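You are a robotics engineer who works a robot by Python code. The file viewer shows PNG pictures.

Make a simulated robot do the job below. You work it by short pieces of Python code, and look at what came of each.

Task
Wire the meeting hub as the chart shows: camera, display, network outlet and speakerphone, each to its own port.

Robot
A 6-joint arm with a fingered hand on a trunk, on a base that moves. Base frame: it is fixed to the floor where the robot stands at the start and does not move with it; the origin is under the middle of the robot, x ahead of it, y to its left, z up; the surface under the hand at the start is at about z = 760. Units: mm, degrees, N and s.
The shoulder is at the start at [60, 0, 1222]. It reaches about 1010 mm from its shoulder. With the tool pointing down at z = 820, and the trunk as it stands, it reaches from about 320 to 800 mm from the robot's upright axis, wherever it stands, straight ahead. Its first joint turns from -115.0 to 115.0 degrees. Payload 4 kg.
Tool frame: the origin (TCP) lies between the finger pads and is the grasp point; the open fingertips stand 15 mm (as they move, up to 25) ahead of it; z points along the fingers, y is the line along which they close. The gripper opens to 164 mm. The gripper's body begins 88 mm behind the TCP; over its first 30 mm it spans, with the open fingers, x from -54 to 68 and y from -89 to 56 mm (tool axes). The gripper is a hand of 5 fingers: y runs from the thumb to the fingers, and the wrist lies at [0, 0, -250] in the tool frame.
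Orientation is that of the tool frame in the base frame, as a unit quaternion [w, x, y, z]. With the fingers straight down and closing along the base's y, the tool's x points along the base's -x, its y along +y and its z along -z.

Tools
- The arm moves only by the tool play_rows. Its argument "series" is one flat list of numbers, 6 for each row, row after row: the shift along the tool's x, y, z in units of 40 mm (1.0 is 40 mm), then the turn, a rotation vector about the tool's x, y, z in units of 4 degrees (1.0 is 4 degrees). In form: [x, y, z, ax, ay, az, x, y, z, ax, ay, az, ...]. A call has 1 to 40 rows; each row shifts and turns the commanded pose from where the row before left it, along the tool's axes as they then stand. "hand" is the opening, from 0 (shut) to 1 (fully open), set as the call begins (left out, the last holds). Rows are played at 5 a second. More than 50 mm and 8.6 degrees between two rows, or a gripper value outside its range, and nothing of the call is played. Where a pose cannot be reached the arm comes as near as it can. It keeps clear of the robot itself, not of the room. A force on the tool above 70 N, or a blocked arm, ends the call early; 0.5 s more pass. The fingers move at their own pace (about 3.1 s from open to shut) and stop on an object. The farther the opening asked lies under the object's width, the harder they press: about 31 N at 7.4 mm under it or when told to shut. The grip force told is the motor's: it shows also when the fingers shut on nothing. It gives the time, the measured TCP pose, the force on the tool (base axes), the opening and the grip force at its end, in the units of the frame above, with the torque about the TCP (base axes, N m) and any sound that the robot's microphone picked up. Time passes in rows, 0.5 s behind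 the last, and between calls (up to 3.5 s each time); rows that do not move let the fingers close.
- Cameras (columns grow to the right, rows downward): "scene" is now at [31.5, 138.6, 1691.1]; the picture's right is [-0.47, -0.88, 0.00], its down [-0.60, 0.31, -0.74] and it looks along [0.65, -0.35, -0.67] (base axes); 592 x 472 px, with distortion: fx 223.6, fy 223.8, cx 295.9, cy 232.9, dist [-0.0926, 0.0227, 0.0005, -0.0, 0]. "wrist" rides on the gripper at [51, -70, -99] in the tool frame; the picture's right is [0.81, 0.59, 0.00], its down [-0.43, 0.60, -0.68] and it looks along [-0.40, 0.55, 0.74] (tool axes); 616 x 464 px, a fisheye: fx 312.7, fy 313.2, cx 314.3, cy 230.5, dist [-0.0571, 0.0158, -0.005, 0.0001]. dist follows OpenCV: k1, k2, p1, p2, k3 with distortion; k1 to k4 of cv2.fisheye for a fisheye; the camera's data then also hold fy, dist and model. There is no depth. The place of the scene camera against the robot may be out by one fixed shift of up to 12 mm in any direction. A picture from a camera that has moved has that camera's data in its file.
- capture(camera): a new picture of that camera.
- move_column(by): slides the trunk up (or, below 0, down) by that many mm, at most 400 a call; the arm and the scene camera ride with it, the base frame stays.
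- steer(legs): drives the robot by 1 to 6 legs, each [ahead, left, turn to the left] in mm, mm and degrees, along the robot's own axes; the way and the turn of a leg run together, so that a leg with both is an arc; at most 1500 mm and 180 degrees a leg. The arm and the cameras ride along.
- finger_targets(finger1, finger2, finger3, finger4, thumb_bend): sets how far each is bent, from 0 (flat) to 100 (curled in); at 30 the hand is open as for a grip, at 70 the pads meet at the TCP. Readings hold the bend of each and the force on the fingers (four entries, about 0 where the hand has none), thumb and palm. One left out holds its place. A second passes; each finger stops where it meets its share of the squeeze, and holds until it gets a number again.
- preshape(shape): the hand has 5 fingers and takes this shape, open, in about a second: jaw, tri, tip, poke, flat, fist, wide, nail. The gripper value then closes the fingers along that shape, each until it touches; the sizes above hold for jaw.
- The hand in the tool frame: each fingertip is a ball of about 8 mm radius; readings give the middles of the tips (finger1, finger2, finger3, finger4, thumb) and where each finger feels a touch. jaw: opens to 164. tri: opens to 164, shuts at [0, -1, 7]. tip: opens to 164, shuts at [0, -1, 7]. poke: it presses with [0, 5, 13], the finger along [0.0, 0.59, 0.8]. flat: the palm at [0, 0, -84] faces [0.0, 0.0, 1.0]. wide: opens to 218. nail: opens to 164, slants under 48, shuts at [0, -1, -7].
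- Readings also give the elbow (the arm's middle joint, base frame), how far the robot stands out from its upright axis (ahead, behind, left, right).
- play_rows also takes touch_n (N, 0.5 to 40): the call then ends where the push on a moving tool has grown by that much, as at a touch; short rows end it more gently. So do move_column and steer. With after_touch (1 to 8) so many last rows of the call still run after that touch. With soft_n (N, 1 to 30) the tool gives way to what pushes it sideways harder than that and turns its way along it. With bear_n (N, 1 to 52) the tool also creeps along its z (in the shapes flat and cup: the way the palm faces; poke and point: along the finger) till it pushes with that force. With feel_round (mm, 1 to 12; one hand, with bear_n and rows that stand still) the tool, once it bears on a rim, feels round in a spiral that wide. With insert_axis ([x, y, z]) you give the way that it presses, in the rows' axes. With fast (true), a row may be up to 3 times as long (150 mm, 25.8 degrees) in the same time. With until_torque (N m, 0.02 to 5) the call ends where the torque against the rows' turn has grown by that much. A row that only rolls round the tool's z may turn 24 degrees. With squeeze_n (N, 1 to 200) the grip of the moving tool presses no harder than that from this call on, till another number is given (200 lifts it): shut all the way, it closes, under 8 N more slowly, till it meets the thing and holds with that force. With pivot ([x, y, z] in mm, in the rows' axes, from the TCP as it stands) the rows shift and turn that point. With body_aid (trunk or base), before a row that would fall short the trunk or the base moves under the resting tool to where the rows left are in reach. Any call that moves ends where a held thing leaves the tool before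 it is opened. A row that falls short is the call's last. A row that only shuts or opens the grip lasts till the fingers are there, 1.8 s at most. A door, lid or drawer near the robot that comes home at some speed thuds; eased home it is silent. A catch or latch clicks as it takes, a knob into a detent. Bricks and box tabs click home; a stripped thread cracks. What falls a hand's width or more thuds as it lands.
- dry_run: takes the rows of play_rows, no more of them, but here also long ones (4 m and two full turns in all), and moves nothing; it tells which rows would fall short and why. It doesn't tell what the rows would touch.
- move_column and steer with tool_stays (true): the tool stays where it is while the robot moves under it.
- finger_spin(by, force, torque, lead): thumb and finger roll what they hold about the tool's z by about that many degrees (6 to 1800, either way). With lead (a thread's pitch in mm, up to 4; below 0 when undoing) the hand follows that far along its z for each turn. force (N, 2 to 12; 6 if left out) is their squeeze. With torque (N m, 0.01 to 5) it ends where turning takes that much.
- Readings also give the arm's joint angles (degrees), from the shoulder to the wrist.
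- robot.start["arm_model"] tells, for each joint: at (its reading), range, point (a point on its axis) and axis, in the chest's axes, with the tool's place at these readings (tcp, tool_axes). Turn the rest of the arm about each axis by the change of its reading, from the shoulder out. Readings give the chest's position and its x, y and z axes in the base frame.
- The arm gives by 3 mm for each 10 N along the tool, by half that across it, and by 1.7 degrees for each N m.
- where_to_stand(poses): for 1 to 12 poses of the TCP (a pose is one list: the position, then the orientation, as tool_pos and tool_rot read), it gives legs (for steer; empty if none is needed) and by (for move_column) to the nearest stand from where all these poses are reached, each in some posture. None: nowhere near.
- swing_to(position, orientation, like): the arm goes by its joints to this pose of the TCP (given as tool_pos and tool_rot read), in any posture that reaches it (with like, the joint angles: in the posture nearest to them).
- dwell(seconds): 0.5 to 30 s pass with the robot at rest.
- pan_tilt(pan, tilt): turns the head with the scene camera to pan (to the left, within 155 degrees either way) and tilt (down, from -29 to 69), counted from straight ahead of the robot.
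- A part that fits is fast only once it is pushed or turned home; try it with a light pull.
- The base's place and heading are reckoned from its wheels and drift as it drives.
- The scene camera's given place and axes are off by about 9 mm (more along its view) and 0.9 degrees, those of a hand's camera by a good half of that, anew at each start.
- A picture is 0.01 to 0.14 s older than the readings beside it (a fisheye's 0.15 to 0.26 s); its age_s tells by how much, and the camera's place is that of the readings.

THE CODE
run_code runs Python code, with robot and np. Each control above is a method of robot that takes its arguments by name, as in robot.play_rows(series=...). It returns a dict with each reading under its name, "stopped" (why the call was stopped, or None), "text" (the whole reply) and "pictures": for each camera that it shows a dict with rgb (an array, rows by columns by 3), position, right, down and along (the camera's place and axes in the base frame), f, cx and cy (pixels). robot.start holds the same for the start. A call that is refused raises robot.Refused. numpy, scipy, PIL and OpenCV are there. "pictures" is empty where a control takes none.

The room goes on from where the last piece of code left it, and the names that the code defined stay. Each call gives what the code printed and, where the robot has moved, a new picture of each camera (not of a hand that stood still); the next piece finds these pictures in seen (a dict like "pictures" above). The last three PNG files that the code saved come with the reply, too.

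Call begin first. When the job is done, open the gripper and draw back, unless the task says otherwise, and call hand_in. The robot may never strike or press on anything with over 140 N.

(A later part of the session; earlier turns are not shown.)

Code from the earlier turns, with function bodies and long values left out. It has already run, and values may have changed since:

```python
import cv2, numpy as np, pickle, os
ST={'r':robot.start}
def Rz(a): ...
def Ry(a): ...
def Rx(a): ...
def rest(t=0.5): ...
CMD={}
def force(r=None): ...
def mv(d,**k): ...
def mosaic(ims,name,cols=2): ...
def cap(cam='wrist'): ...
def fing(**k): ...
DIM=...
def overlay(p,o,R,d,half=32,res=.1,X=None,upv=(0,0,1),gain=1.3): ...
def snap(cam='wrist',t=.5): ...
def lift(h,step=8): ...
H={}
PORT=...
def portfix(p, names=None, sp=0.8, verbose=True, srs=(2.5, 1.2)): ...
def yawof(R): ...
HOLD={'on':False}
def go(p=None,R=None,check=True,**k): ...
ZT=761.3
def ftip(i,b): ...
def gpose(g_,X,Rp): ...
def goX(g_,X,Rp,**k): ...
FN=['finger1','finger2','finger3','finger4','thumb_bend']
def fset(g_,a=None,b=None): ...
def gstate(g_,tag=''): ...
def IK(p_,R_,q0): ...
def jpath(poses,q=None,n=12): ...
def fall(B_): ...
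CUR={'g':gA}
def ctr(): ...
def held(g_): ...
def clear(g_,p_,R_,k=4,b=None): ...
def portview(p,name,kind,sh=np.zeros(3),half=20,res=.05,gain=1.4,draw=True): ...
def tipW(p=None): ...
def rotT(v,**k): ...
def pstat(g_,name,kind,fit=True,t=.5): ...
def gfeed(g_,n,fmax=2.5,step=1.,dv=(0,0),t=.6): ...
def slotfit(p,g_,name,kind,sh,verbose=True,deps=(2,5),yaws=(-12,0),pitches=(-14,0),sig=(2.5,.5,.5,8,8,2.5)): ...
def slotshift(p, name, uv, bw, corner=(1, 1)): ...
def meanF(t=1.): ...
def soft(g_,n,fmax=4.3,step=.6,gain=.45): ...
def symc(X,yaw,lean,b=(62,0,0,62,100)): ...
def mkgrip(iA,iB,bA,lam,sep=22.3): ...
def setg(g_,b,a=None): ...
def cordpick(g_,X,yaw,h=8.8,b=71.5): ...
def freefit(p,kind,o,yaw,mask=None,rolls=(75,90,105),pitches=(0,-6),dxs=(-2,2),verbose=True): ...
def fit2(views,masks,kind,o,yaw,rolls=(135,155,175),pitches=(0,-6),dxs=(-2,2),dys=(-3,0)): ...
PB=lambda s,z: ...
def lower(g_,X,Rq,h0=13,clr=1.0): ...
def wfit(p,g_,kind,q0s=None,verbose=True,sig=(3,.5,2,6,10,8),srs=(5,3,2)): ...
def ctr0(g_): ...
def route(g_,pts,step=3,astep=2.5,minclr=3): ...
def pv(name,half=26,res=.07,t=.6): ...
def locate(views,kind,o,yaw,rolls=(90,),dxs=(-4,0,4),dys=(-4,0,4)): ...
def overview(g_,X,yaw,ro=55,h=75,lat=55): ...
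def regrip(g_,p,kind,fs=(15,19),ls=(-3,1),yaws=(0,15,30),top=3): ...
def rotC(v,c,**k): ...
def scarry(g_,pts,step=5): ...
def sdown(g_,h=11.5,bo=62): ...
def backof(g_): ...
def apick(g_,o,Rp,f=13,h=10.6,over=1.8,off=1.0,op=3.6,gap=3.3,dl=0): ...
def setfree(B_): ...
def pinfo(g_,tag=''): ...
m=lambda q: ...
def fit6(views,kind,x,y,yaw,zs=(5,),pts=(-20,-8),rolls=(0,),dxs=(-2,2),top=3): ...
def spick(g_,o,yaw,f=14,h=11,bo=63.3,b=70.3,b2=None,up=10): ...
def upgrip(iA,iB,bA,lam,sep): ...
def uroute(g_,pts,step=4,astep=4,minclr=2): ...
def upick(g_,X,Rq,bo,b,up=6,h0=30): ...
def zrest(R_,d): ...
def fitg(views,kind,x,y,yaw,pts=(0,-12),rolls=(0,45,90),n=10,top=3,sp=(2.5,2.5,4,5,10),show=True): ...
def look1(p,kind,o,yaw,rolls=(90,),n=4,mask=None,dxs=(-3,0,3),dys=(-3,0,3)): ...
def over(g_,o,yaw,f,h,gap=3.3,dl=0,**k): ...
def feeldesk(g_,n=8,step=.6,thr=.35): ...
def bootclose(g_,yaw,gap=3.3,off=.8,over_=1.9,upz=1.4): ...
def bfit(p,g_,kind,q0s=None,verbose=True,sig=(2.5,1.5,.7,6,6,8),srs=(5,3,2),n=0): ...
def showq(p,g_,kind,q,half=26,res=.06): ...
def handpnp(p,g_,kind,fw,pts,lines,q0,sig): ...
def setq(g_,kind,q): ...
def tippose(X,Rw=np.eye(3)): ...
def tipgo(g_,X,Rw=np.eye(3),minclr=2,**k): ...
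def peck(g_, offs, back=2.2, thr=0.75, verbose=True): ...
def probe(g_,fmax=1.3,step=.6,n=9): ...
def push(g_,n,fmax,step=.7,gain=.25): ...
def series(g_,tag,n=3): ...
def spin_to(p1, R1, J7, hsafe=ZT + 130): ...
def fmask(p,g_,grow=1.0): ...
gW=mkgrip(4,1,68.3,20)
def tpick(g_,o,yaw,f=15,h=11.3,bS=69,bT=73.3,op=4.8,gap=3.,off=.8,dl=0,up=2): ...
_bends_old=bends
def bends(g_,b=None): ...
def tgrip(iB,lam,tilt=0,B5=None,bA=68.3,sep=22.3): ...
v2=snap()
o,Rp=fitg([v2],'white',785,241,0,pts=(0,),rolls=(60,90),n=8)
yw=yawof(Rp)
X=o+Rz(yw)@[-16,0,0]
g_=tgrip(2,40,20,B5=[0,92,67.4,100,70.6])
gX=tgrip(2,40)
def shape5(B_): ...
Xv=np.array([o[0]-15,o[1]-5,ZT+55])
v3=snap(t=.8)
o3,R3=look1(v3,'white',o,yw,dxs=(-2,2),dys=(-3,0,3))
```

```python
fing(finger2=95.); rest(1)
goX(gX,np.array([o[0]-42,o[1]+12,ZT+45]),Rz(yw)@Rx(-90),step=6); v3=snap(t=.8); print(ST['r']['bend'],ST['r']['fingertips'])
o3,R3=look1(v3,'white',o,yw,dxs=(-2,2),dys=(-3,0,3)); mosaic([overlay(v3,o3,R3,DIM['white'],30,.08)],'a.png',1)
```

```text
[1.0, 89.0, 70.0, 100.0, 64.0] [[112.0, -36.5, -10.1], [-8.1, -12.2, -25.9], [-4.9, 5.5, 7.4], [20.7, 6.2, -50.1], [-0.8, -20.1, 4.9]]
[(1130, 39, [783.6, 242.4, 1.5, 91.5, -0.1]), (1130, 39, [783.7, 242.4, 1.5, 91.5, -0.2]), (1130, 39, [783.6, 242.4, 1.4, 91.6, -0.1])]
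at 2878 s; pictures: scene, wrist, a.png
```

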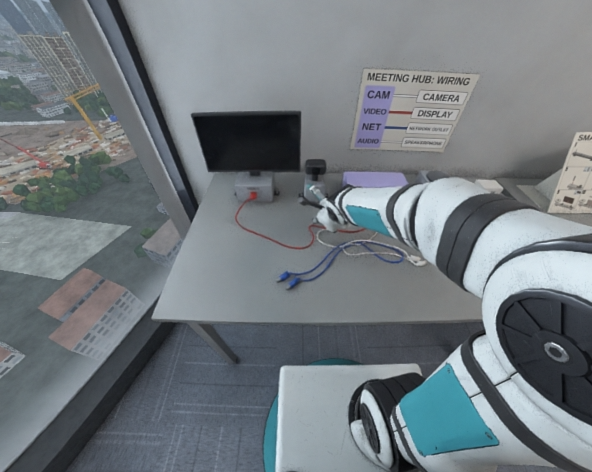

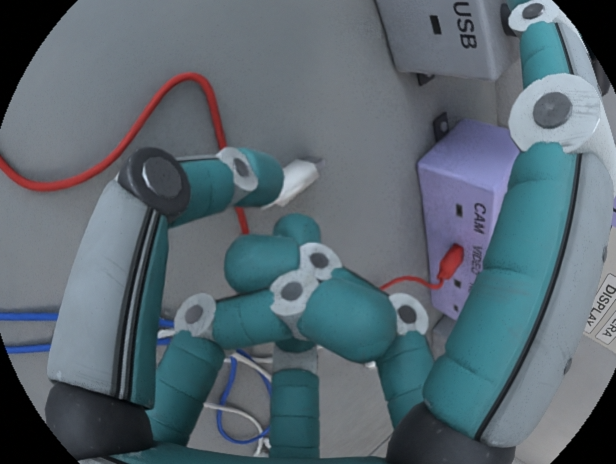

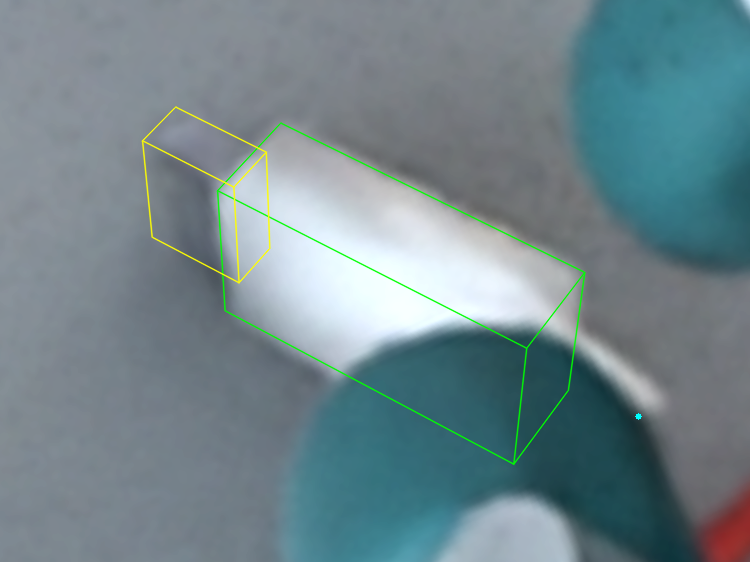

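```python
fing(finger2=89.); rest(.8); o=o3; yw=1.0
tpick(gX,o,yw,f=17,h=11.8,bS=70,bT=70.4); p=snap(t=.5)
```

```text
[(3.8, 'desk', 'f5.tip'), (46.9, 'cambase', 'f1.tip'), (63.1, 'camhead', 'f1.tip')]
err [-0.7 -0.6 -0.5]
down A [ -0.8 -20.1   4.9] B [-4.9  5.5  7.4] sep 26.0 n [ 0.16 -0.98 -0.1 ] ff [0.0, 0.0, 0.1, 0.0, 0.1] h [11.4 12. ] F [-0.4  0.1 -0.2] touch None None
near A [-0.5 -9.3 -1.2] B [-6.4  8.8  7.8] sep 21.1 n [ 0.28 -0.86 -0.43] ff [0.1, 0.1, 4.4, 0.0, 4.3] h [17.5 10.6] F [-0.1 -0.   0. ] touch [-3.5, -5.8, 5.8] [-4.9, 4.5, 6.0]
shut A [ 0.3 -4.9  4.4] B [-6.5 12.6  9.7] sep 19.5 n [ 0.35 -0.9  -0.27] ff [0.1, 0.0, 8.2, 0.0, 8.9] h [16.1 11.3] F [-0.2  0.5  1.7] touch [-1.4, 0.2, 5.9] [-4.5, 8.0, 9.6]
lift A [-0.1 -6.1  6.8] B [-7.3 14.   9.7] sep 21.5 n [ 0.33 -0.93 -0.13] ff [0.1, 0.1, 7.6, 0.0, 7.7] h [15.8 13.2] F [ 0.1 -0.3 -0.1] touch [-2.3, -0.4, 5.8] [-4.9, 6.5, 9.8]
lift A [-0.1 -6.1  6.8] B [-7.3 14.   9.7] sep 21.5 n [ 0.33 -0.93 -0.13] ff [0.0, 0.0, 7.6, 0.1, 7.6] h [18.6 16. ] F [-0.   0.1 -0.3] touch [-1.8, -0.9, 5.9] [-5.4, 6.6, 10.7]
at 2895 s; pictures: scene, wrist
```

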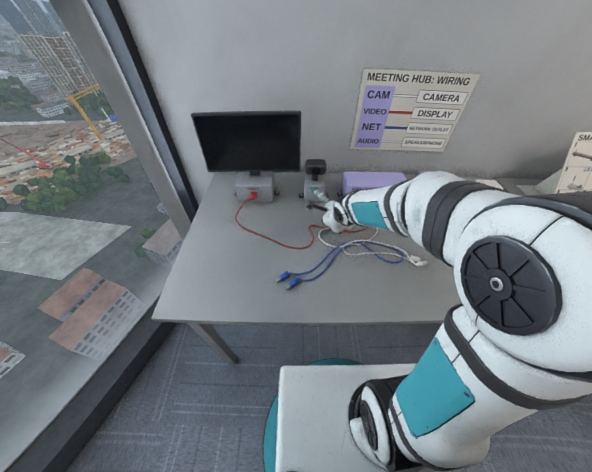

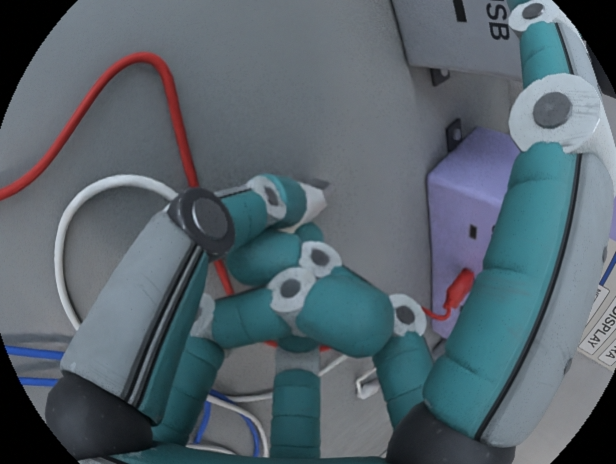

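```python
def tpick(g_,o,yaw,f=15,h=11.3,bS=69,bT=73.3,gap=2.8,off=.8,dl=0,up=2,sep0=28.5):
    s=g_['side']; nW=(Rz(yaw)@Rx(90*s))[:,2]; Rq=Rz(yaw)@Rx((90-dl)*s); CUR['g']=g_
    tB=ftip(g_['iB'],bS); inn=(tB-ftip(g_['iB'],g_['bB']))@g_['n']; bs=np.arange(55,72,.1); bo=bs[np.argmin([abs(np.linalg.norm(ftip(4,b)-tB)-sep0) for b in bs])]
    X=np.array([o[0],o[1],ZT])+Rz(yaw)@[-f,0,0]-nW*(inn+gap)
    c=clear(g_,*gpose(g_,X+[0,0,h],Rq),k=3); print(c,bo); assert all(k[0]>(-1 if k[1]=='desk' else 5) for k in c)
    fset(g_,bo,bS); goX(g_,X+[0,0,34],Rq,step=8,astep=4); hs=[]
    for z in (34,30,26):
        mv([0,0,-4],step=2,show=False); rest(.5); hs.append(ctr0(g_)-X-[0,0,z-4])
    err=np.mean(hs,0); print('err',err.round(1))
    mv(np.array([0,0,h-22])-err*.8,step=1.5,touch_n=3,show=False); rest(.5); gstate(g_,'down')
    if max(ST['r']['finger forces'][:5])>.6 or force()[2]>1.: mv([0,0,1.5],step=1,show=False); rest(.5); gstate(g_,'up')
    mv(nW*(gap-off),step=1,show=False); rest(.5)
    fset(g_,bT,None); gstate(g_,'shut'); g_.pop('q',None)
    for i in range(up):
        mv([0,0,4],step=1,show=False); rest(.6); gstate(g_,'lift')
def tdown(g_,yaw,dz=8):
    mv([0,0,-dz],step=1.2,touch_n=1.5,show=False); rest(.5); gstate(g_,'set'); nW=(Rz(yaw)@Rx(90*g_['side']))[:,2]
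    fset(g_,62.5,66); rest(.5); lift(14,step=2); lift(22)
im=bfit(p,gX,'white',[[17,2,0,y,0,r] for y in (-8,8) for r in (0,15,30)],sig=(3,3,1,6,6,8),n=6); mosaic([im],'b.png',1); print('tilt',np.degrees(np.arcsin(H['R'][2,2])))
tdown(gX,yw,7)
goX(gX,np.array([o[0]-42,o[1]+12,ZT+45]),Rz(yw)@Rx(-90),step=6); v3=snap(t=.8)
o,Rp=fitg([v3],'white',o[0],o[1],yw,pts=(0,),rolls=(90,110),n=10)
```

```text
[(582, 22, [17.2, 4.8, 0.7, 5.5, -0.3, 4.1]), (564, 21, [17.0, 4.9, 0.8, 3.6, -1.0, 1.6]), (563, 21, [17.1, 4.7, 0.9, 5.4, 0.0, 3.5])] world ypr [  1.1   5.4 -85.8]
tilt -3.099107174904793
t 2896.7 pos [765.5 237.5 781.3] dcmd [0. 0. 0.] [0. 0. 0.] F [0.2 1.  0.9] w 101.3 J [ -7   4   0 127 -23   9  99] STOP: stopped in row 6: the force on the tool changed by as much as was asked; the commanded pose now lies on the row's line, as far along as the tool got []
set A [-0.1 -6.1  6.8] B [-7.3 14.   9.7] sep 21.5 n [ 0.33 -0.93 -0.13] ff [0.0, 0.0, 7.8, 0.1, 7.9] h [13.6 11. ] F [0.4 0.2 0.9] touch [-2.2, -0.8, 6.0] [-5.5, 7.1, 9.4]
1403 49 [781.7 238.2  -2.   -5.9  90.9   0.4]
1403 49 [781.7 238.2  -2.   -5.9  90.9   0.4]
1402 49 [781.8 238.1  -1.9  -5.9  90.9   0.3]
at 2904 s; pictures: scene, wrist, b.png, a.png
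```

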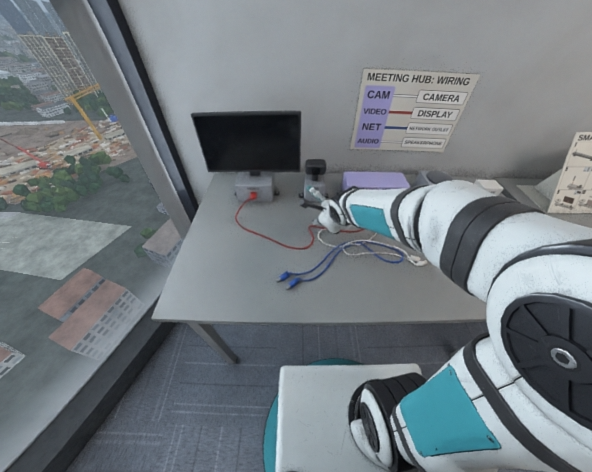

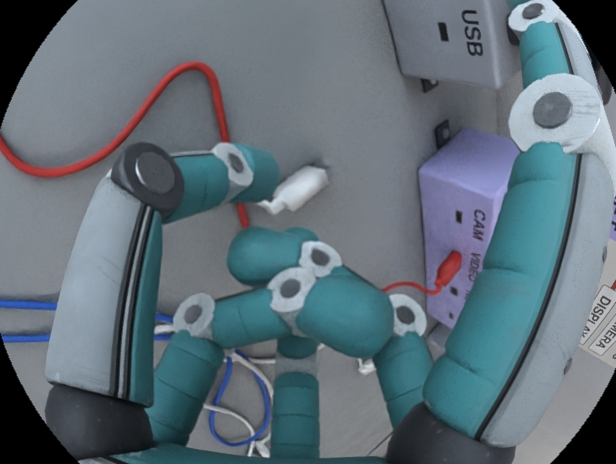

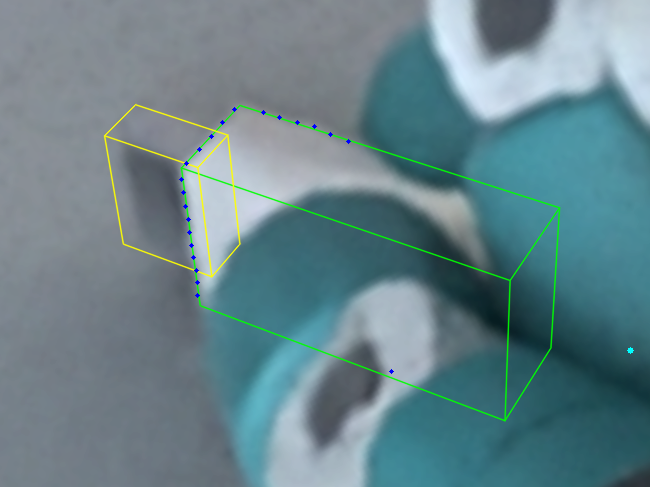

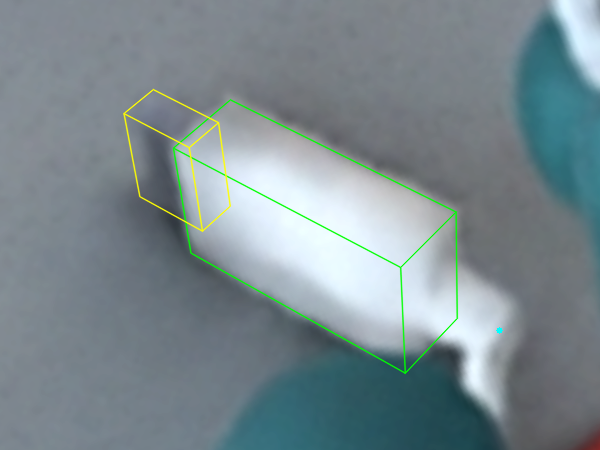

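```python
yw=yawof(Rp); tpick(gX,o,yw,f=17,h=12,bS=70,bT=70.6); p=snap(t=.5)
im=bfit(p,gX,'white',[[17,3,0,y,0,r] for y in (-8,8) for r in (0,15,30)],sig=(3,3,1,6,6,8),n=6); mosaic([im],'b.png',1); print('tilt',np.degrees(np.arcsin(H['R'][2,2])))
```

```text
[(4.0, 'desk', 'f5.tip'), (45.7, 'cambase', 'f1.tip'), (61.8, 'camhead', 'f1.tip')] 63.60000000000012
err [ 0.8 -1.1  0.6]
down A [  0.3 -20.2   5. ] B [-5.4  6.7  6.3] sep 27.5 n [ 0.21 -0.98 -0.05] ff [0.1, 0.1, 0.1, 0.1, 0.0] h [13.5 14.4] F [-0.1  0.2 -0.1] touch None None
shut A [ 0.1 -1.6  2.8] B [-7.8 15.1  9.5] sep 19.7 n [ 0.4  -0.85 -0.34] ff [0.1, 0.0, 9.2, 0.0, 9.1] h [19.4 12.8] F [-0. -0. -0.] touch [-2.5, 1.3, 7.9] [-6.1, 9.9, 8.7]
lift A [-0.1 -3.8  3. ] B [-9.4 13.3 10.1] sep 20.7 n [ 0.45 -0.83 -0.34] ff [0.0, 0.0, 9.0, 0.1, 9.0] h [21.5 13.8] F [ 0.4  0.1 -0.3] touch [-3.5, 0.4, 8.5] [-5.7, 9.2, 8.9]
lift A [-0.1 -3.8  3. ] B [-9.4 13.3 10.1] sep 20.7 n [ 0.45 -0.83 -0.34] ff [0.1, 0.1, 9.1, 0.0, 9.0] h [25.8 18.1] F [0.1 0.1 0.1] touch [-2.9, -0.3, 8.4] [-5.8, 8.9, 8.9]
[(679, 24, [20.2, 3.5, 1.0, 5.0, -7.6, 19.8]), (679, 24, [20.3, 3.5, 0.8, 5.6, -7.2, 21.1]), (678, 24, [20.2, 3.4, 1.0, 5.4, -7.2, 20.4])] world ypr [  5.8   5.2 -69.8]
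tilt -19.16609197109025
at 2919 s; pictures: scene, wrist, b.png
```

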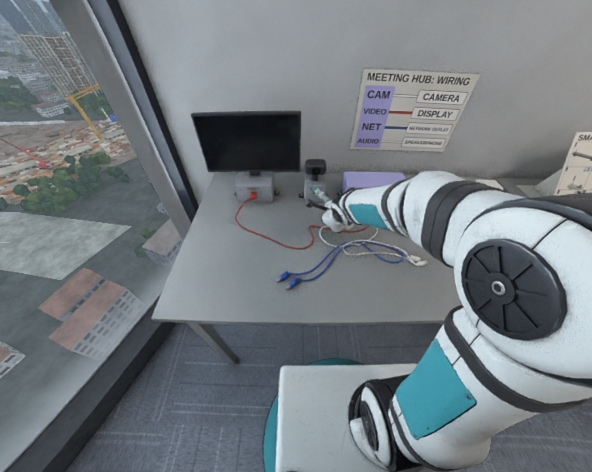

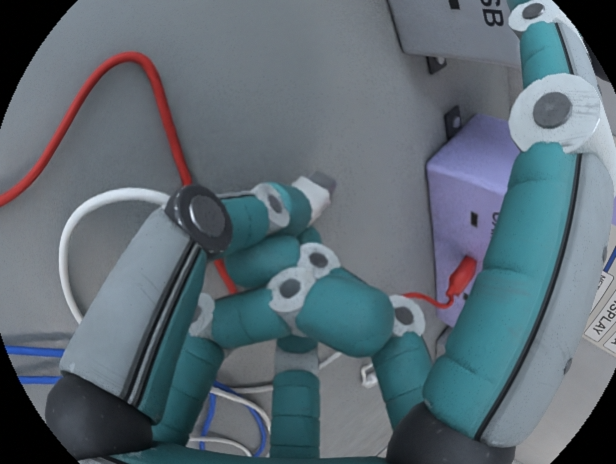

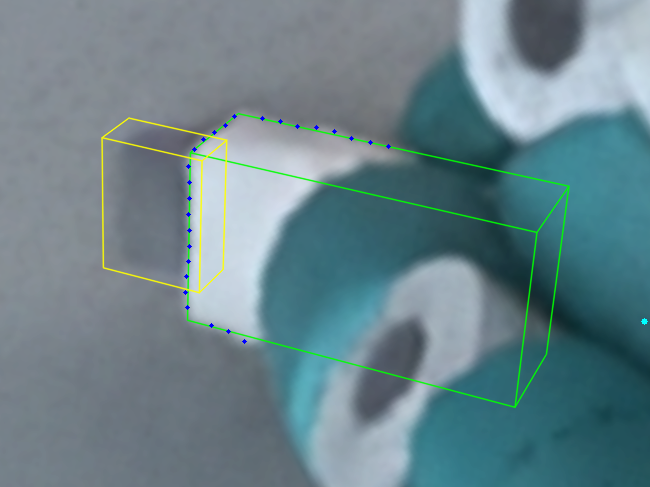

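```python
HOLD['on']=True; gX['B5']=[0,87,66.5,100,72.5]
print('tool z in plug frame',H['R'].T@[0,0,1])
for nm in ('camera','CAM'):
  for d_ in (-25,0,9): print(nm,d_,clear(gX,*tippose(PORT[nm]+[d_,0,0]),k=4))
pts=[([775,245,ZT+45],Rx(-65)),([800,275,ZT+62],Rx(-35)),([825,296,ZT+60],Rx(0))]
for X,R_ in pts: print(clear(gX,*tippose(X,R_),k=2))
jpath([tippose(X,R_) for X,R_ in pts]+[tippose(PORT['camera'])])
```

```text
tool z in plug frame [ 0.7   0.63 -0.33]
camera -25 [(8.3, 'desk', 'f3.1'), (10.2, 'camhead', 'f1.tip'), (42.8, 'neck', 'f1.tip'), (45.1, 'cambase', 'f5.tip')]
camera 0 [(8.3, 'desk', 'f3.1'), (10.1, 'camhead', 'f1.tip'), (20.1, 'cambase', 'f5.tip'), (41.6, 'neck', 'f5.tip')]
camera 9 [(8.3, 'desk', 'f3.1'), (10.1, 'camhead', 'f1.tip'), (11.1, 'cambase', 'f5.tip'), (32.6, 'neck', 'f5.tip')]
CAM -25 [(8.3, 'desk', 'f3.1'), (44.7, 'hub', 'f1.tip'), (101.4, 'wall', 'f1.tip'), (130.4, 'cambase', 'f5.tip')]
CAM 0 [(8.3, 'desk', 'f3.1'), (20.1, 'hub', 'f5.tip'), (76.4, 'wall', 'f1.tip'), (122.8, 'cambase', 'f5.tip')]
CAM 9 [(8.3, 'desk', 'f3.1'), (11.1, 'hub', 'f5.tip'), (67.4, 'wall', 'f1.tip'), (121.1, 'cambase', 'f5.tip')]
[(37.4, 'desk', 'f3.tip'), (76.9, 'camhead', 'f1.tip')]
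[(46.7, 'desk', 'f3.2'), (54.4, 'camhead', 'f1.tip')]
[(25.0, 'desk', 'f3.1'), (33.1, 'camhead', 'f1.tip')]
[-11.  -3.   0. 132. -51.  11. 139.]  J7 111.0 139.0 min|J6| 11.0 J4max 132.0
[ -0.   1.   0. 129.  82.  20.  21.]  J7 21.0 131.0 min|J6| 7.0 J4max 131.0
[  8.  14.   0. 126. 109.  51.  12.]  J7 12.0 19.0 min|J6| 22.0 J4max 128.0
[  7.  23.   0. 116. 109.  49.  14.]  J7 12.0 14.0 min|J6| 49.0 J4max 126.0
at 2919 s; pictures: none, as the robot has not moved
```

```python
def troute(g_,pts,step=4,astep=2.5,minclr=3):
    for X,R_ in pts:
        p_,Q=tippose(X,R_); c=clear(g_,p_,Q,k=2)
        if c[0][0]<minclr: print('TOO CLOSE',X,c); return False
        go(p_,Q,step=step,astep=astep,show=False); rest(.5); r=ST['r']
        print(np.round(X),c[0],'ff',r['finger forces'][g_['iA']],r['finger forces'][g_['iB']],'F',force().round(1),'J',np.round(r['joint angles']))
        if not held(g_): print('LOST'); return False
    return True
CUR['port']='camera'
pts=[([785,243,ZT+40],Ry(20)@Rx(-70)),([805,275,ZT+55],Ry(18)@Rx(-35)),([830,296,ZT+58],Rx(0)),(PORT['camera']+[-22,0,6],Rx(0))]
jpath([tippose(X,R_) for X,R_ in pts]); ok_=troute(gX,pts); p=snap(t=.8); gstate(gX)
im=bfit(p,gX,'white',sig=(2,2,1,5,5,6),n=5); sh=portfix(p,['camera'],verbose=False); print('sh',sh.round(1),'tip-port',(tipW(p)-PORT['camera']).round(1))
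mosaic([im],'b.png',1); mosaic([portview(p,'camera','white',sh,half=34,res=.08)],'a.png',1)
```

```text
[-10.   6.   0. 113. -15.  38.  99.]  J7 99.0 106.0 min|J6| 14.0 J4max 126.0
[ -0.   7.   0. 114.  35.  35.  73.]  J7 73.0 97.0 min|J6| 35.0 J4max 114.0
[  8.  15.   0. 126. 109.  51.  12.]  J7 12.0 67.0 min|J6| 34.0 J4max 126.0
[  7.  20.   0. 120. 110.  50.  13.]  J7 12.0 13.0 min|J6| 50.0 J4max 125.0
[785. 243. 801.] (36.1, 'cambase', 'f1.tip') ff 9.1 9.2 F [-0.2  0.  -0. ] J [-10.   6.   0. 113. -15.  38.  99.]
[805. 275. 816.] (16.0, 'camhead', 'f1.tip') ff 9.5 9.7 F [ 0.1  0.1 -0.7] J [  0.   6.   0. 114.  36.  35.  72.]
[830. 296. 819.] (23.0, 'desk', 'f3.1') ff 9.8 10.0 F [-0.  -0.3 -0.1] J [  8.  14.   0. 126. 109.  51.  12.]
[862. 300. 811.] (10.1, 'camhead', 'f1.tip') ff 9.7 10.1 F [-0.2 -0.4 -0. ] J [  7.  20.   0. 120. 110.  50.  13.]
 A [-0.1 -3.8  3. ] B [-9.1 13.1  9.8] sep 20.3 n [ 0.44 -0.83 -0.33] ff [0.0, 0.0, 10.0, 0.0, 9.9] h [58.8 38.5] F [-0.2 -0.2  0. ] touch [-3.2, 0.5, 6.7] [-7.5, 7.9, 9.4]
[(418, 15, [18.8, 3.5, 0.5, 3.8, -13.4, 22.2]), (243, 9, [19.2, 1.7, 0.4, 5.1, -7.2, 19.9]), (241, 9, [19.0, 1.0, 0.2, 3.4, -11.3, 20.9])] world ypr [ 0.6 -5.8  2.3]
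sh [ 0.6 -1.2 -1.2] tip-port [-22.5  -1.6   8.8]
at 2934 s; pictures: scene, wrist, b.png, a.png
```

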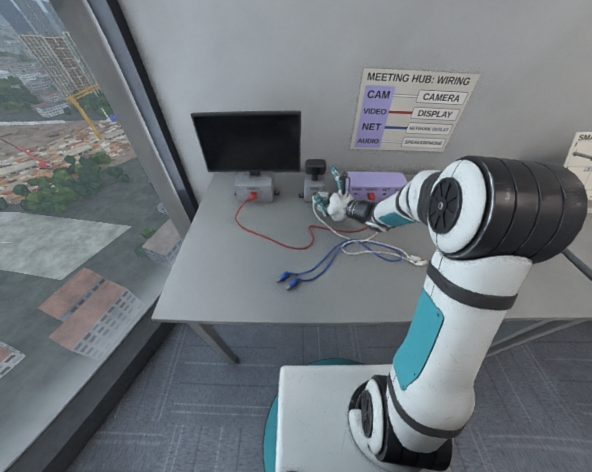

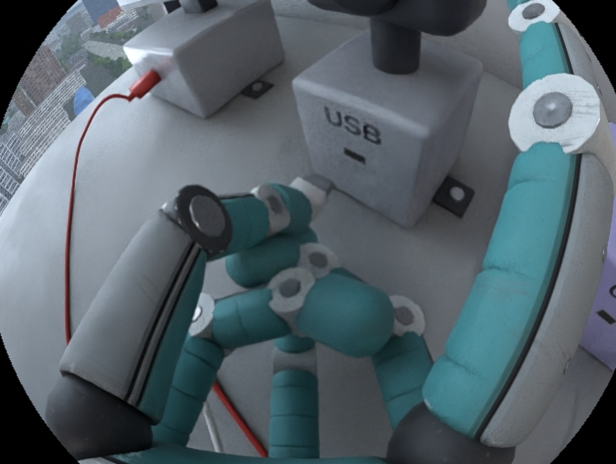

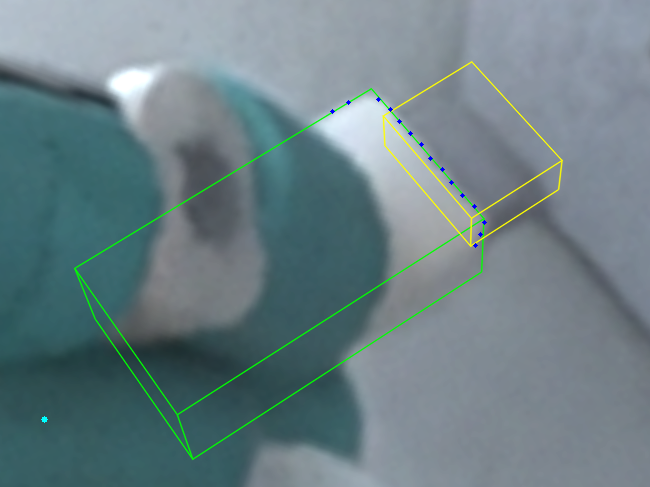

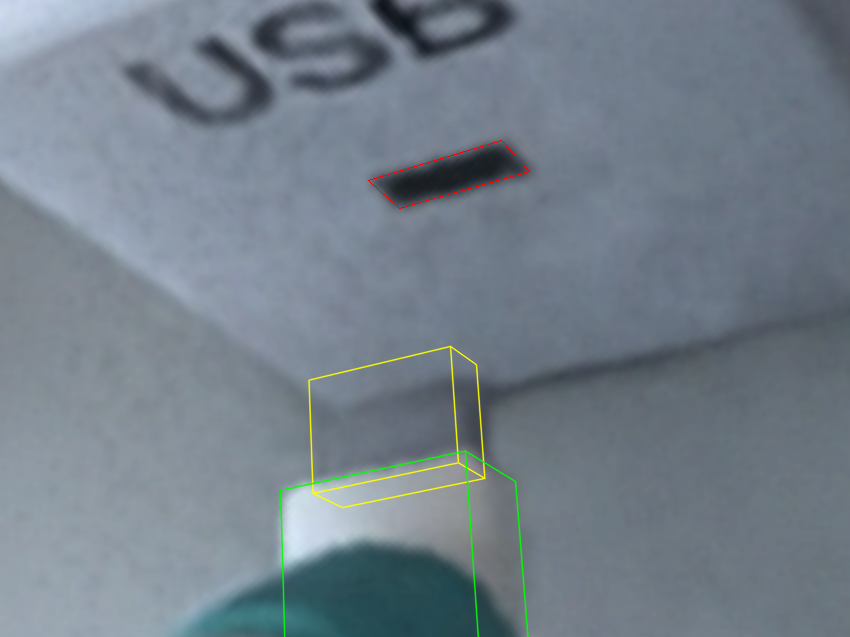

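```python
setq(gX,'white',[19.8,3.5,.8,4.7,-9,20.5])
tipgo(gX,PORT['camera']+sh+[-4,0,.7],step=2)
p=snap(t=1.); sh=portfix(p,['camera'],verbose=False); print('sh',sh.round(1),'tip-slot',(tipW(p)-PORT['camera']-sh).round(1)); gstate(gX)
mosaic([portview(p,'camera','white',sh,half=20,res=.05),portview(p,'camera','white',sh,half=20,res=.05,draw=False)],'a.png',2)
```

```text
[(9.3, 'desk', 'f3.1'), (10.5, 'camhead', 'f1.tip'), (23.0, 'cambase', 'f5.tip')]
sh [ 0.7 -1.6 -1.2] tip-slot [-4.2  0.2  1.3]
 A [-0.1 -3.8  3. ] B [-9.1 13.1  9.8] sep 20.3 n [ 0.44 -0.83 -0.33] ff [0.0, 0.0, 9.9, 0.1, 9.8] h [52.7 32.4] F [-0.2 -0.3 -0.4] touch [-3.9, 0.2, 8.0] [-8.5, 7.8, 9.0]
at 2937 s; pictures: scene, wrist, a.png
```

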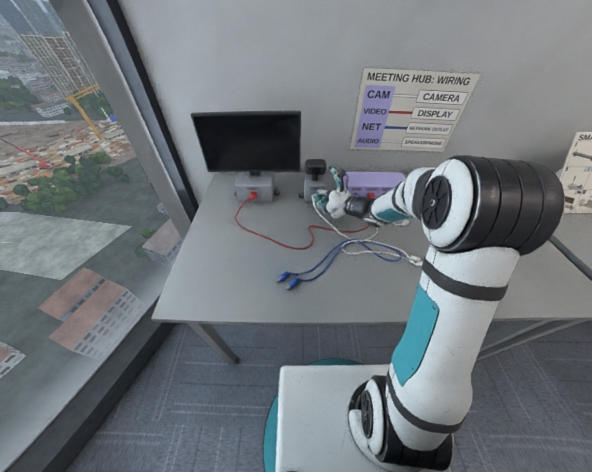

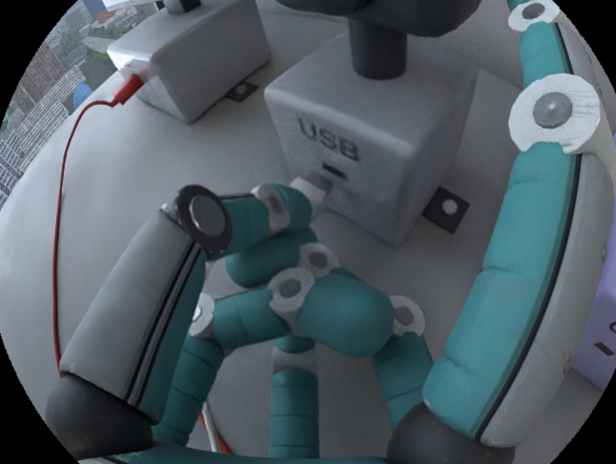

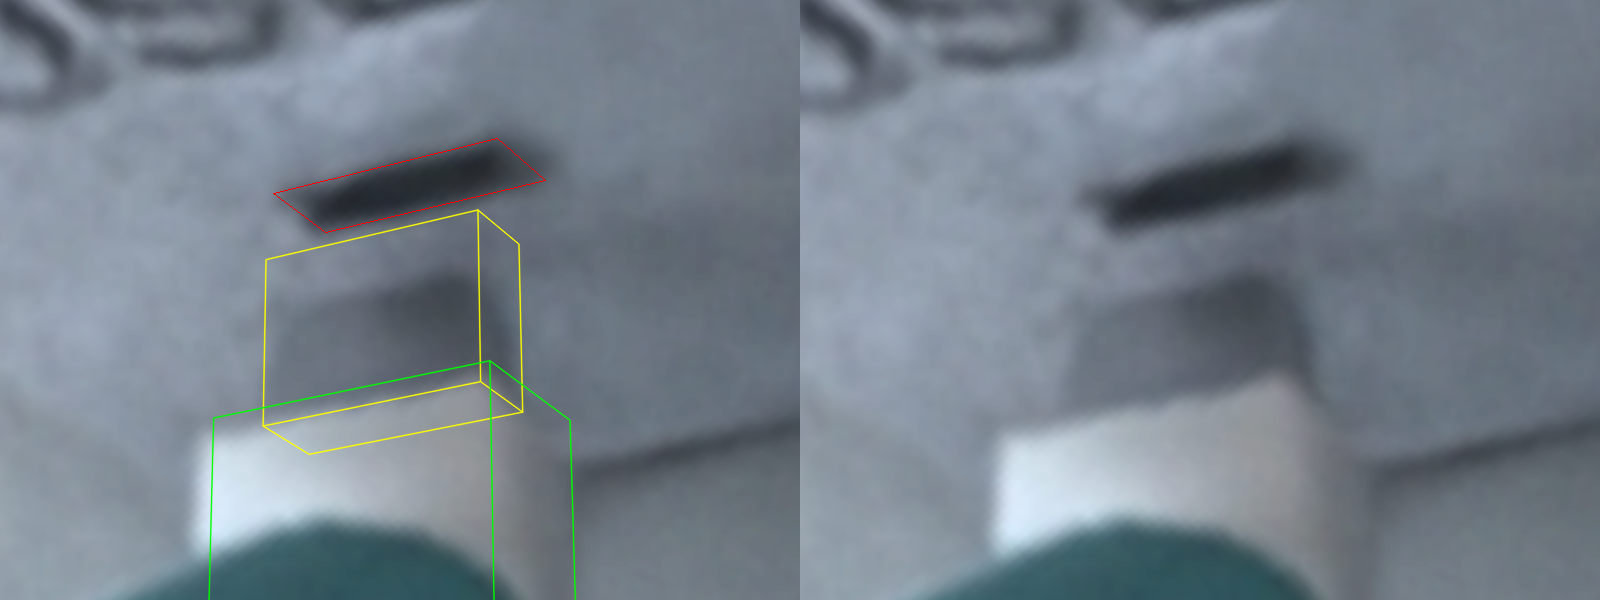

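```python
SH=sh.copy(); mv([2,-.8,-.7],step=1,show=False); rest(.5); u0=CMD['p'][0]
tot,F=probe(gX,fmax=1.2,step=.7,n=12); print(tot,F)
p=snap(t=.6); print('tip-slot',(tipW(p)-PORT['camera']-SH).round(1)); gstate(gX)
mosaic([portview(p,'camera','white',SH,half=20,res=.05,draw=False)],'a.png',1)
```

```text
2.0999999999999996 [-2.23 -0.27  0.41]
tip-slot [-1.  -1.1  0.2]
 A [-0.1 -3.8  3. ] B [-9.1 13.1  9.8] sep 20.3 n [ 0.44 -0.83 -0.33] ff [0.0, 0.1, 10.2, 0.1, 10.3] h [51.6 31.3] F [-2.  -0.3  0.4] touch [-4.3, 0.0, 8.2] [-8.4, 8.0, 9.6]
at 2942 s; pictures: scene, wrist, a.png
```

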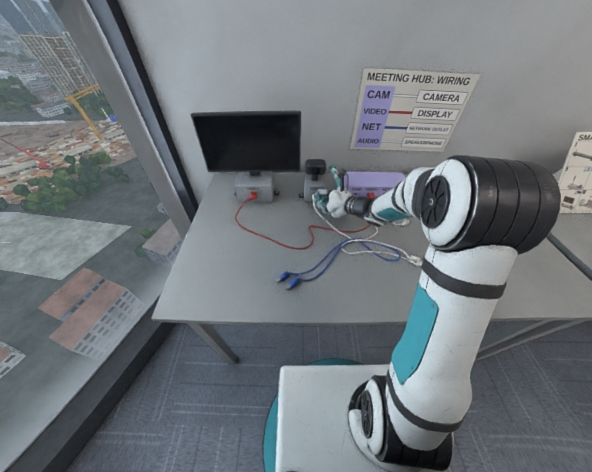

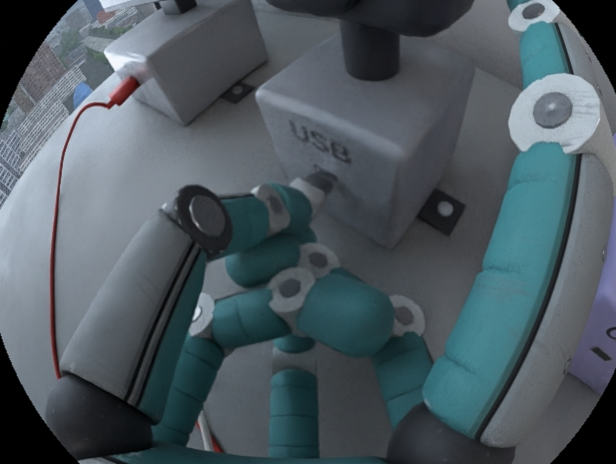

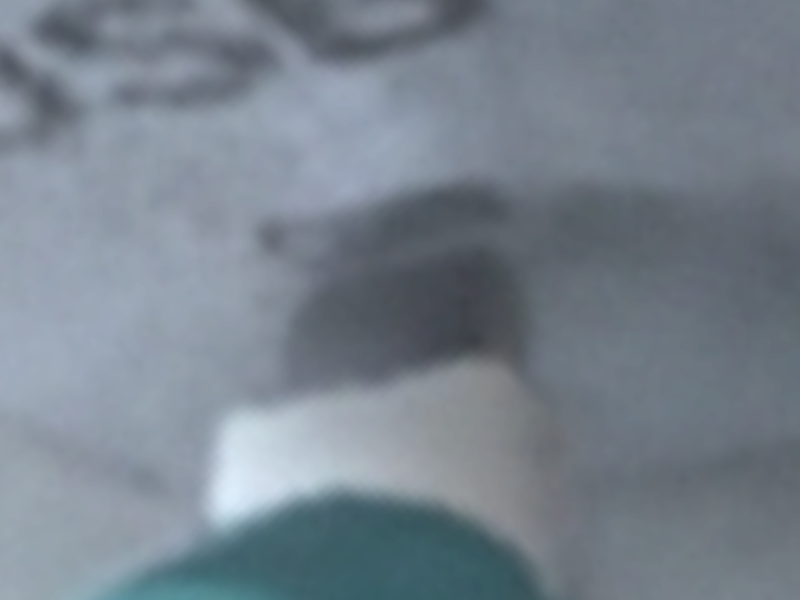

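```python
def peck2(g_,offs,back=3.0,deep=2.0,pics=True,fmax=1.3):
    ims=[]; base=CMD['p'].copy(); name=CUR['port']
    for o_ in offs:
        mv([base[0]-back-CMD['p'][0],0,0],step=1.2,show=False); mv(base+[-back,o_[0],o_[1]]-CMD['p'],step=1,show=False); mv([back-1.6,0,0],step=.8,show=False)
        tot,F=probe(g_,fmax=fmax,step=.6,n=12); d=CMD['p'][0]-base[0]; p=cap(); t=np.array(ST['r']['fingertips'])
        print(o_,'du',round(d,1),'F',F.round(1),'tip',(tipW()-PORT[name]-SH).round(1))
        if pics: ims.append(portview(p,name,H['kind'],SH,half=16,res=.06,draw=False))
        if d>deep or not held(g_): break
    if pics: mosaic(ims,'a.png',3)
    return d
peck2(gX,[(.7,0),(.7,-.8),(.7,-1.6),(.7,.8),(1.5,-.8),(0,-1.2)])
```

```text
(0.7, 0) du 0.2 F [-2.4 -0.1  0.4] tip [-0.8  1.   0.1]
(0.7, -0.8) du 0.2 F [-1.3 -0.1  0.1] tip [-1.1  2.   0.4]
(0.7, -1.6) du 0.8 F [-2.6 -0.   0.4] tip [-1.4  1.9 -1.6]
(0.7, 0.8) du 2.0 F [-3.6 -0.2  0.4] tip [0.2 1.7 1.4]
(1.5, -0.8) du 2.0 F [-1.7 -0.2 -0.3] tip [0.  1.7 1.4]
at 2978 s; pictures: scene, wrist, a.png
```

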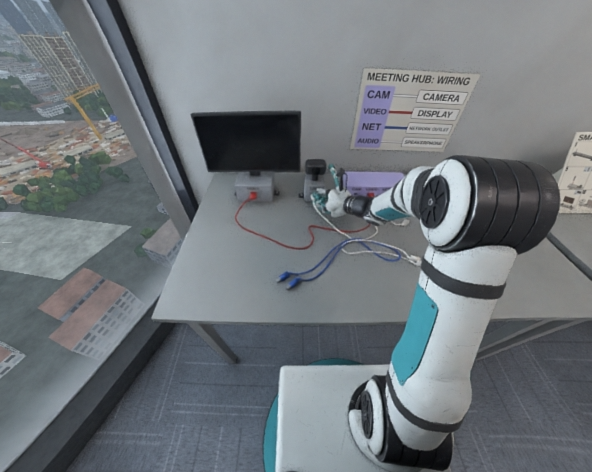

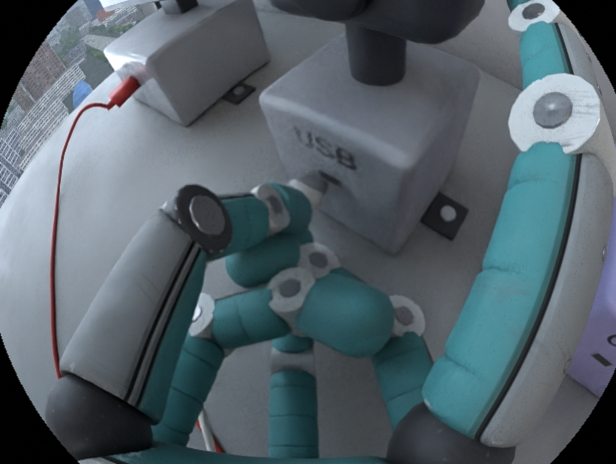

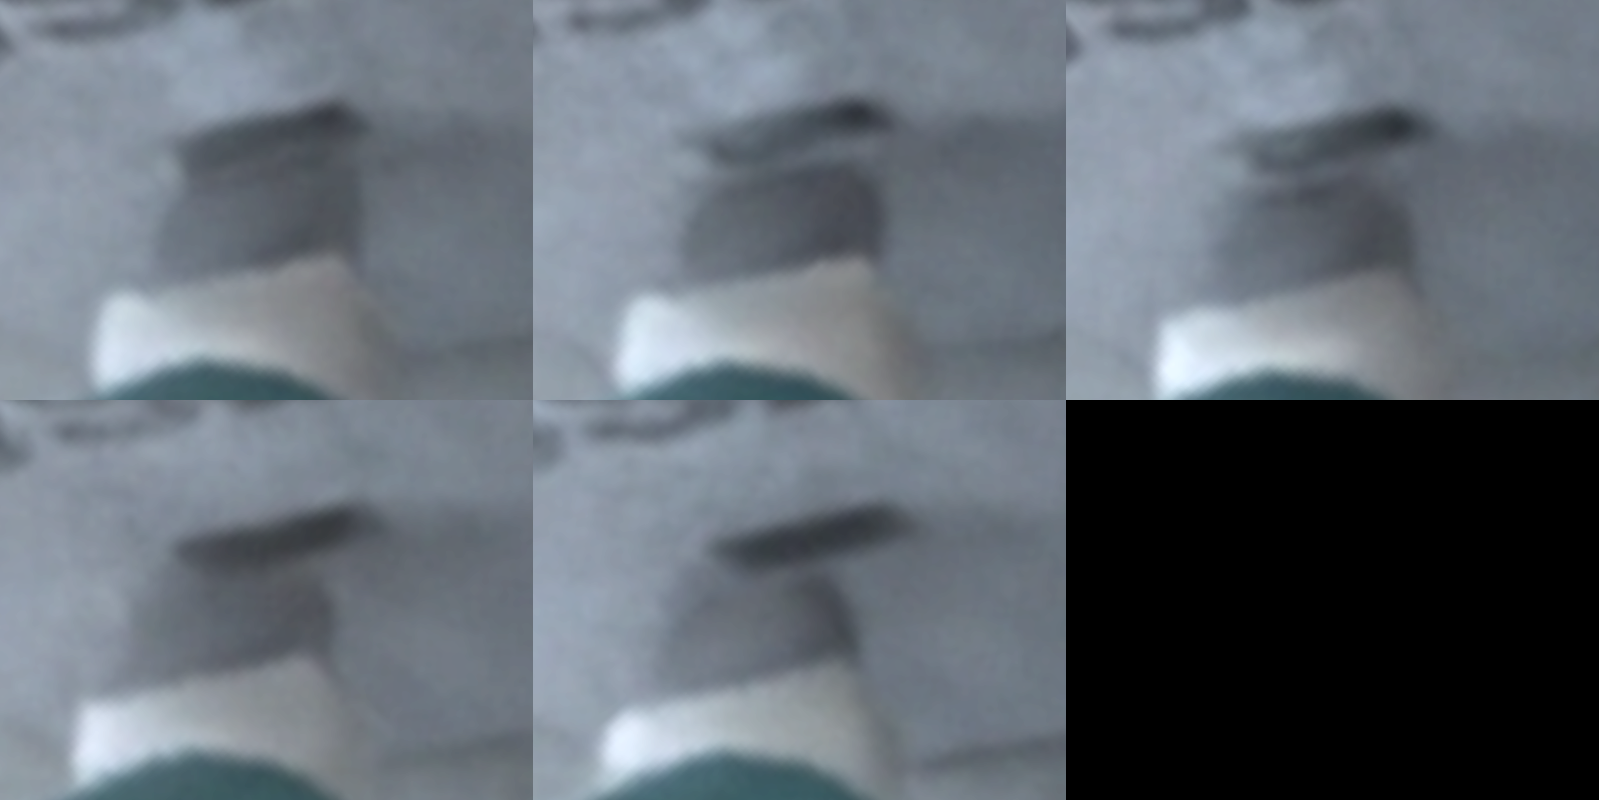

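```python
mv([-7,0,0],step=1.2,show=False); p=snap(t=.8); gstate(gX)
im=bfit(p,gX,'white',[[f,3.5,.8,y,pt,20.5] for f in (18,20) for y in (4,10) for pt in (-12,-6)],sig=(2,1.5,.8,5,4,4),n=5); SH=portfix(p,['camera'],verbose=False); print('sh',SH.round(1),'tip-slot',(tipW(p)-PORT['camera']-SH).round(1))
mosaic([im],'b.png',1); mosaic([portview(p,'camera','white',SH,half=22,res=.055),portview(p,'camera','white',SH,half=22,res=.055,draw=False)],'a.png',2)
```

```text
A [-0.1 -3.8  3. ] B [-11.9  12.2  10.5] sep 21.2 n [ 0.56 -0.75 -0.35] ff [0.1, 0.0, 10.3, 0.1, 10.2] h [51.1 30.1] F [ 0.1 -0.  -0.2] touch [-4.9, 0.1, 7.6] [-9.1, 8.8, 8.9]
[(308, 16, [18.7, 3.3, 0.5, 9.4, -10.6, 23.9]), (308, 16, [18.6, 3.2, 0.6, 9.1, -10.9, 23.9]), (307, 16, [18.8, 3.2, 0.4, 10.3, -10.5, 25.0])] world ypr [ 5.  -0.1  4. ]
sh [ 0.6 -0.9 -1. ] tip-slot [-7.8  5.3 -0.9]
at 2980 s; pictures: scene, wrist, b.png, a.png
```

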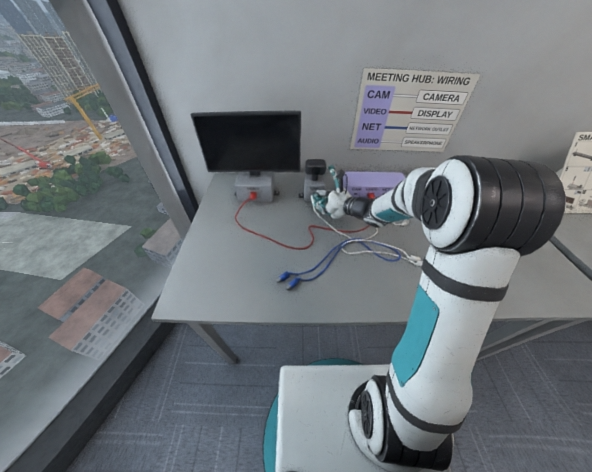

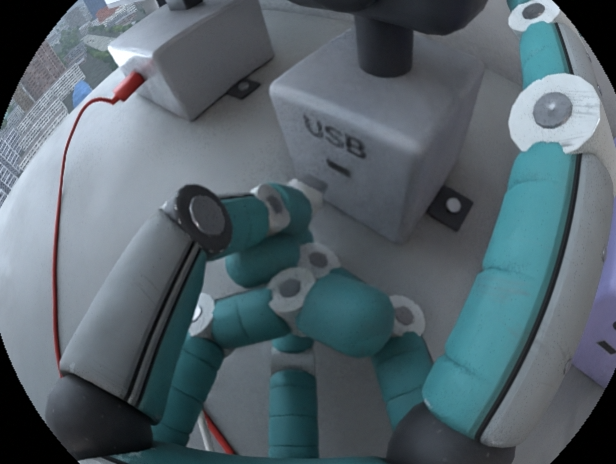

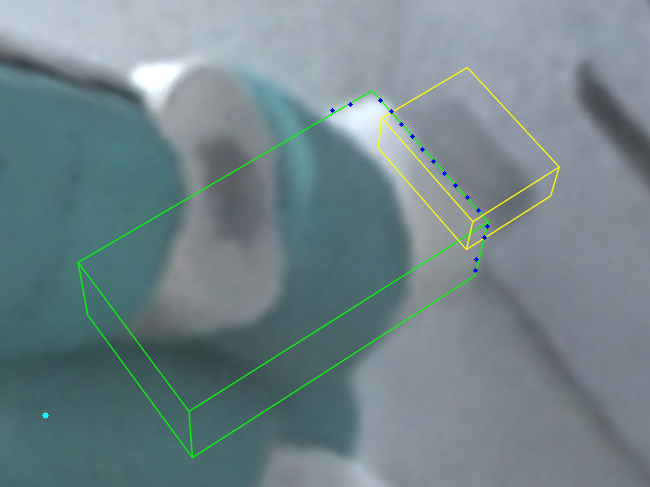

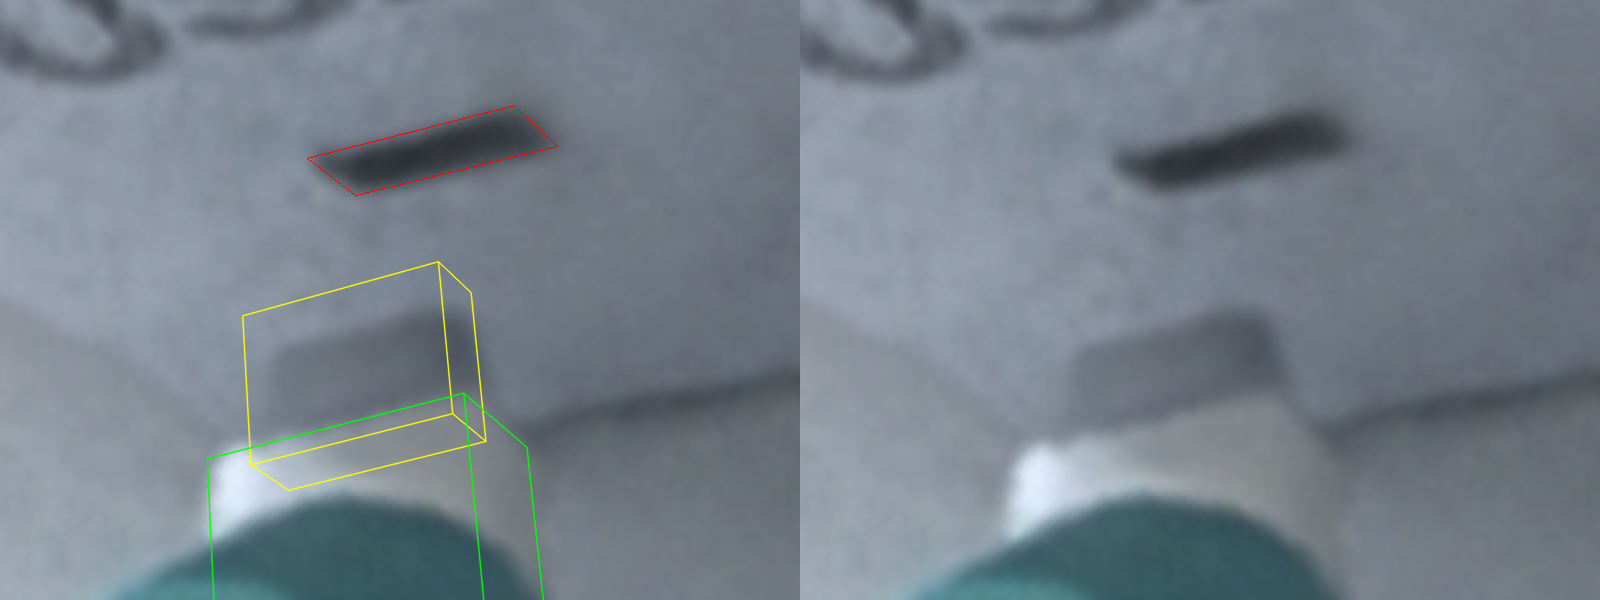

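```python
setq(gX,'white',[18.7,2.8,.6,6.,-10,22]); rotT([0,0,-1.2]); mv([4,-3.4,.3],step=1,show=False)
p=snap(t=1.); SH=portfix(p,['camera'],verbose=False); print('sh',SH.round(1),'tip-slot',(tipW(p)-PORT['camera']-SH).round(1)); gstate(gX)
mosaic([portview(p,'camera','white',SH,half=20,res=.05),portview(p,'camera','white',SH,half=20,res=.05,draw=False)],'a.png',2)
```

```text
sh [ 0.1 -0.7 -1.4] tip-slot [-3.9 -0.1  0.5]
 A [-0.1 -3.8  3. ] B [-11.9  12.2  10.5] sep 21.2 n [ 0.56 -0.75 -0.35] ff [0.0, 0.0, 10.3, 0.1, 10.1] h [52. 31.] F [ 0.1  0.1 -0.4] touch [-4.3, -0.5, 8.5] [-8.4, 9.1, 8.5]
at 2984 s; pictures: scene, wrist, a.png
```

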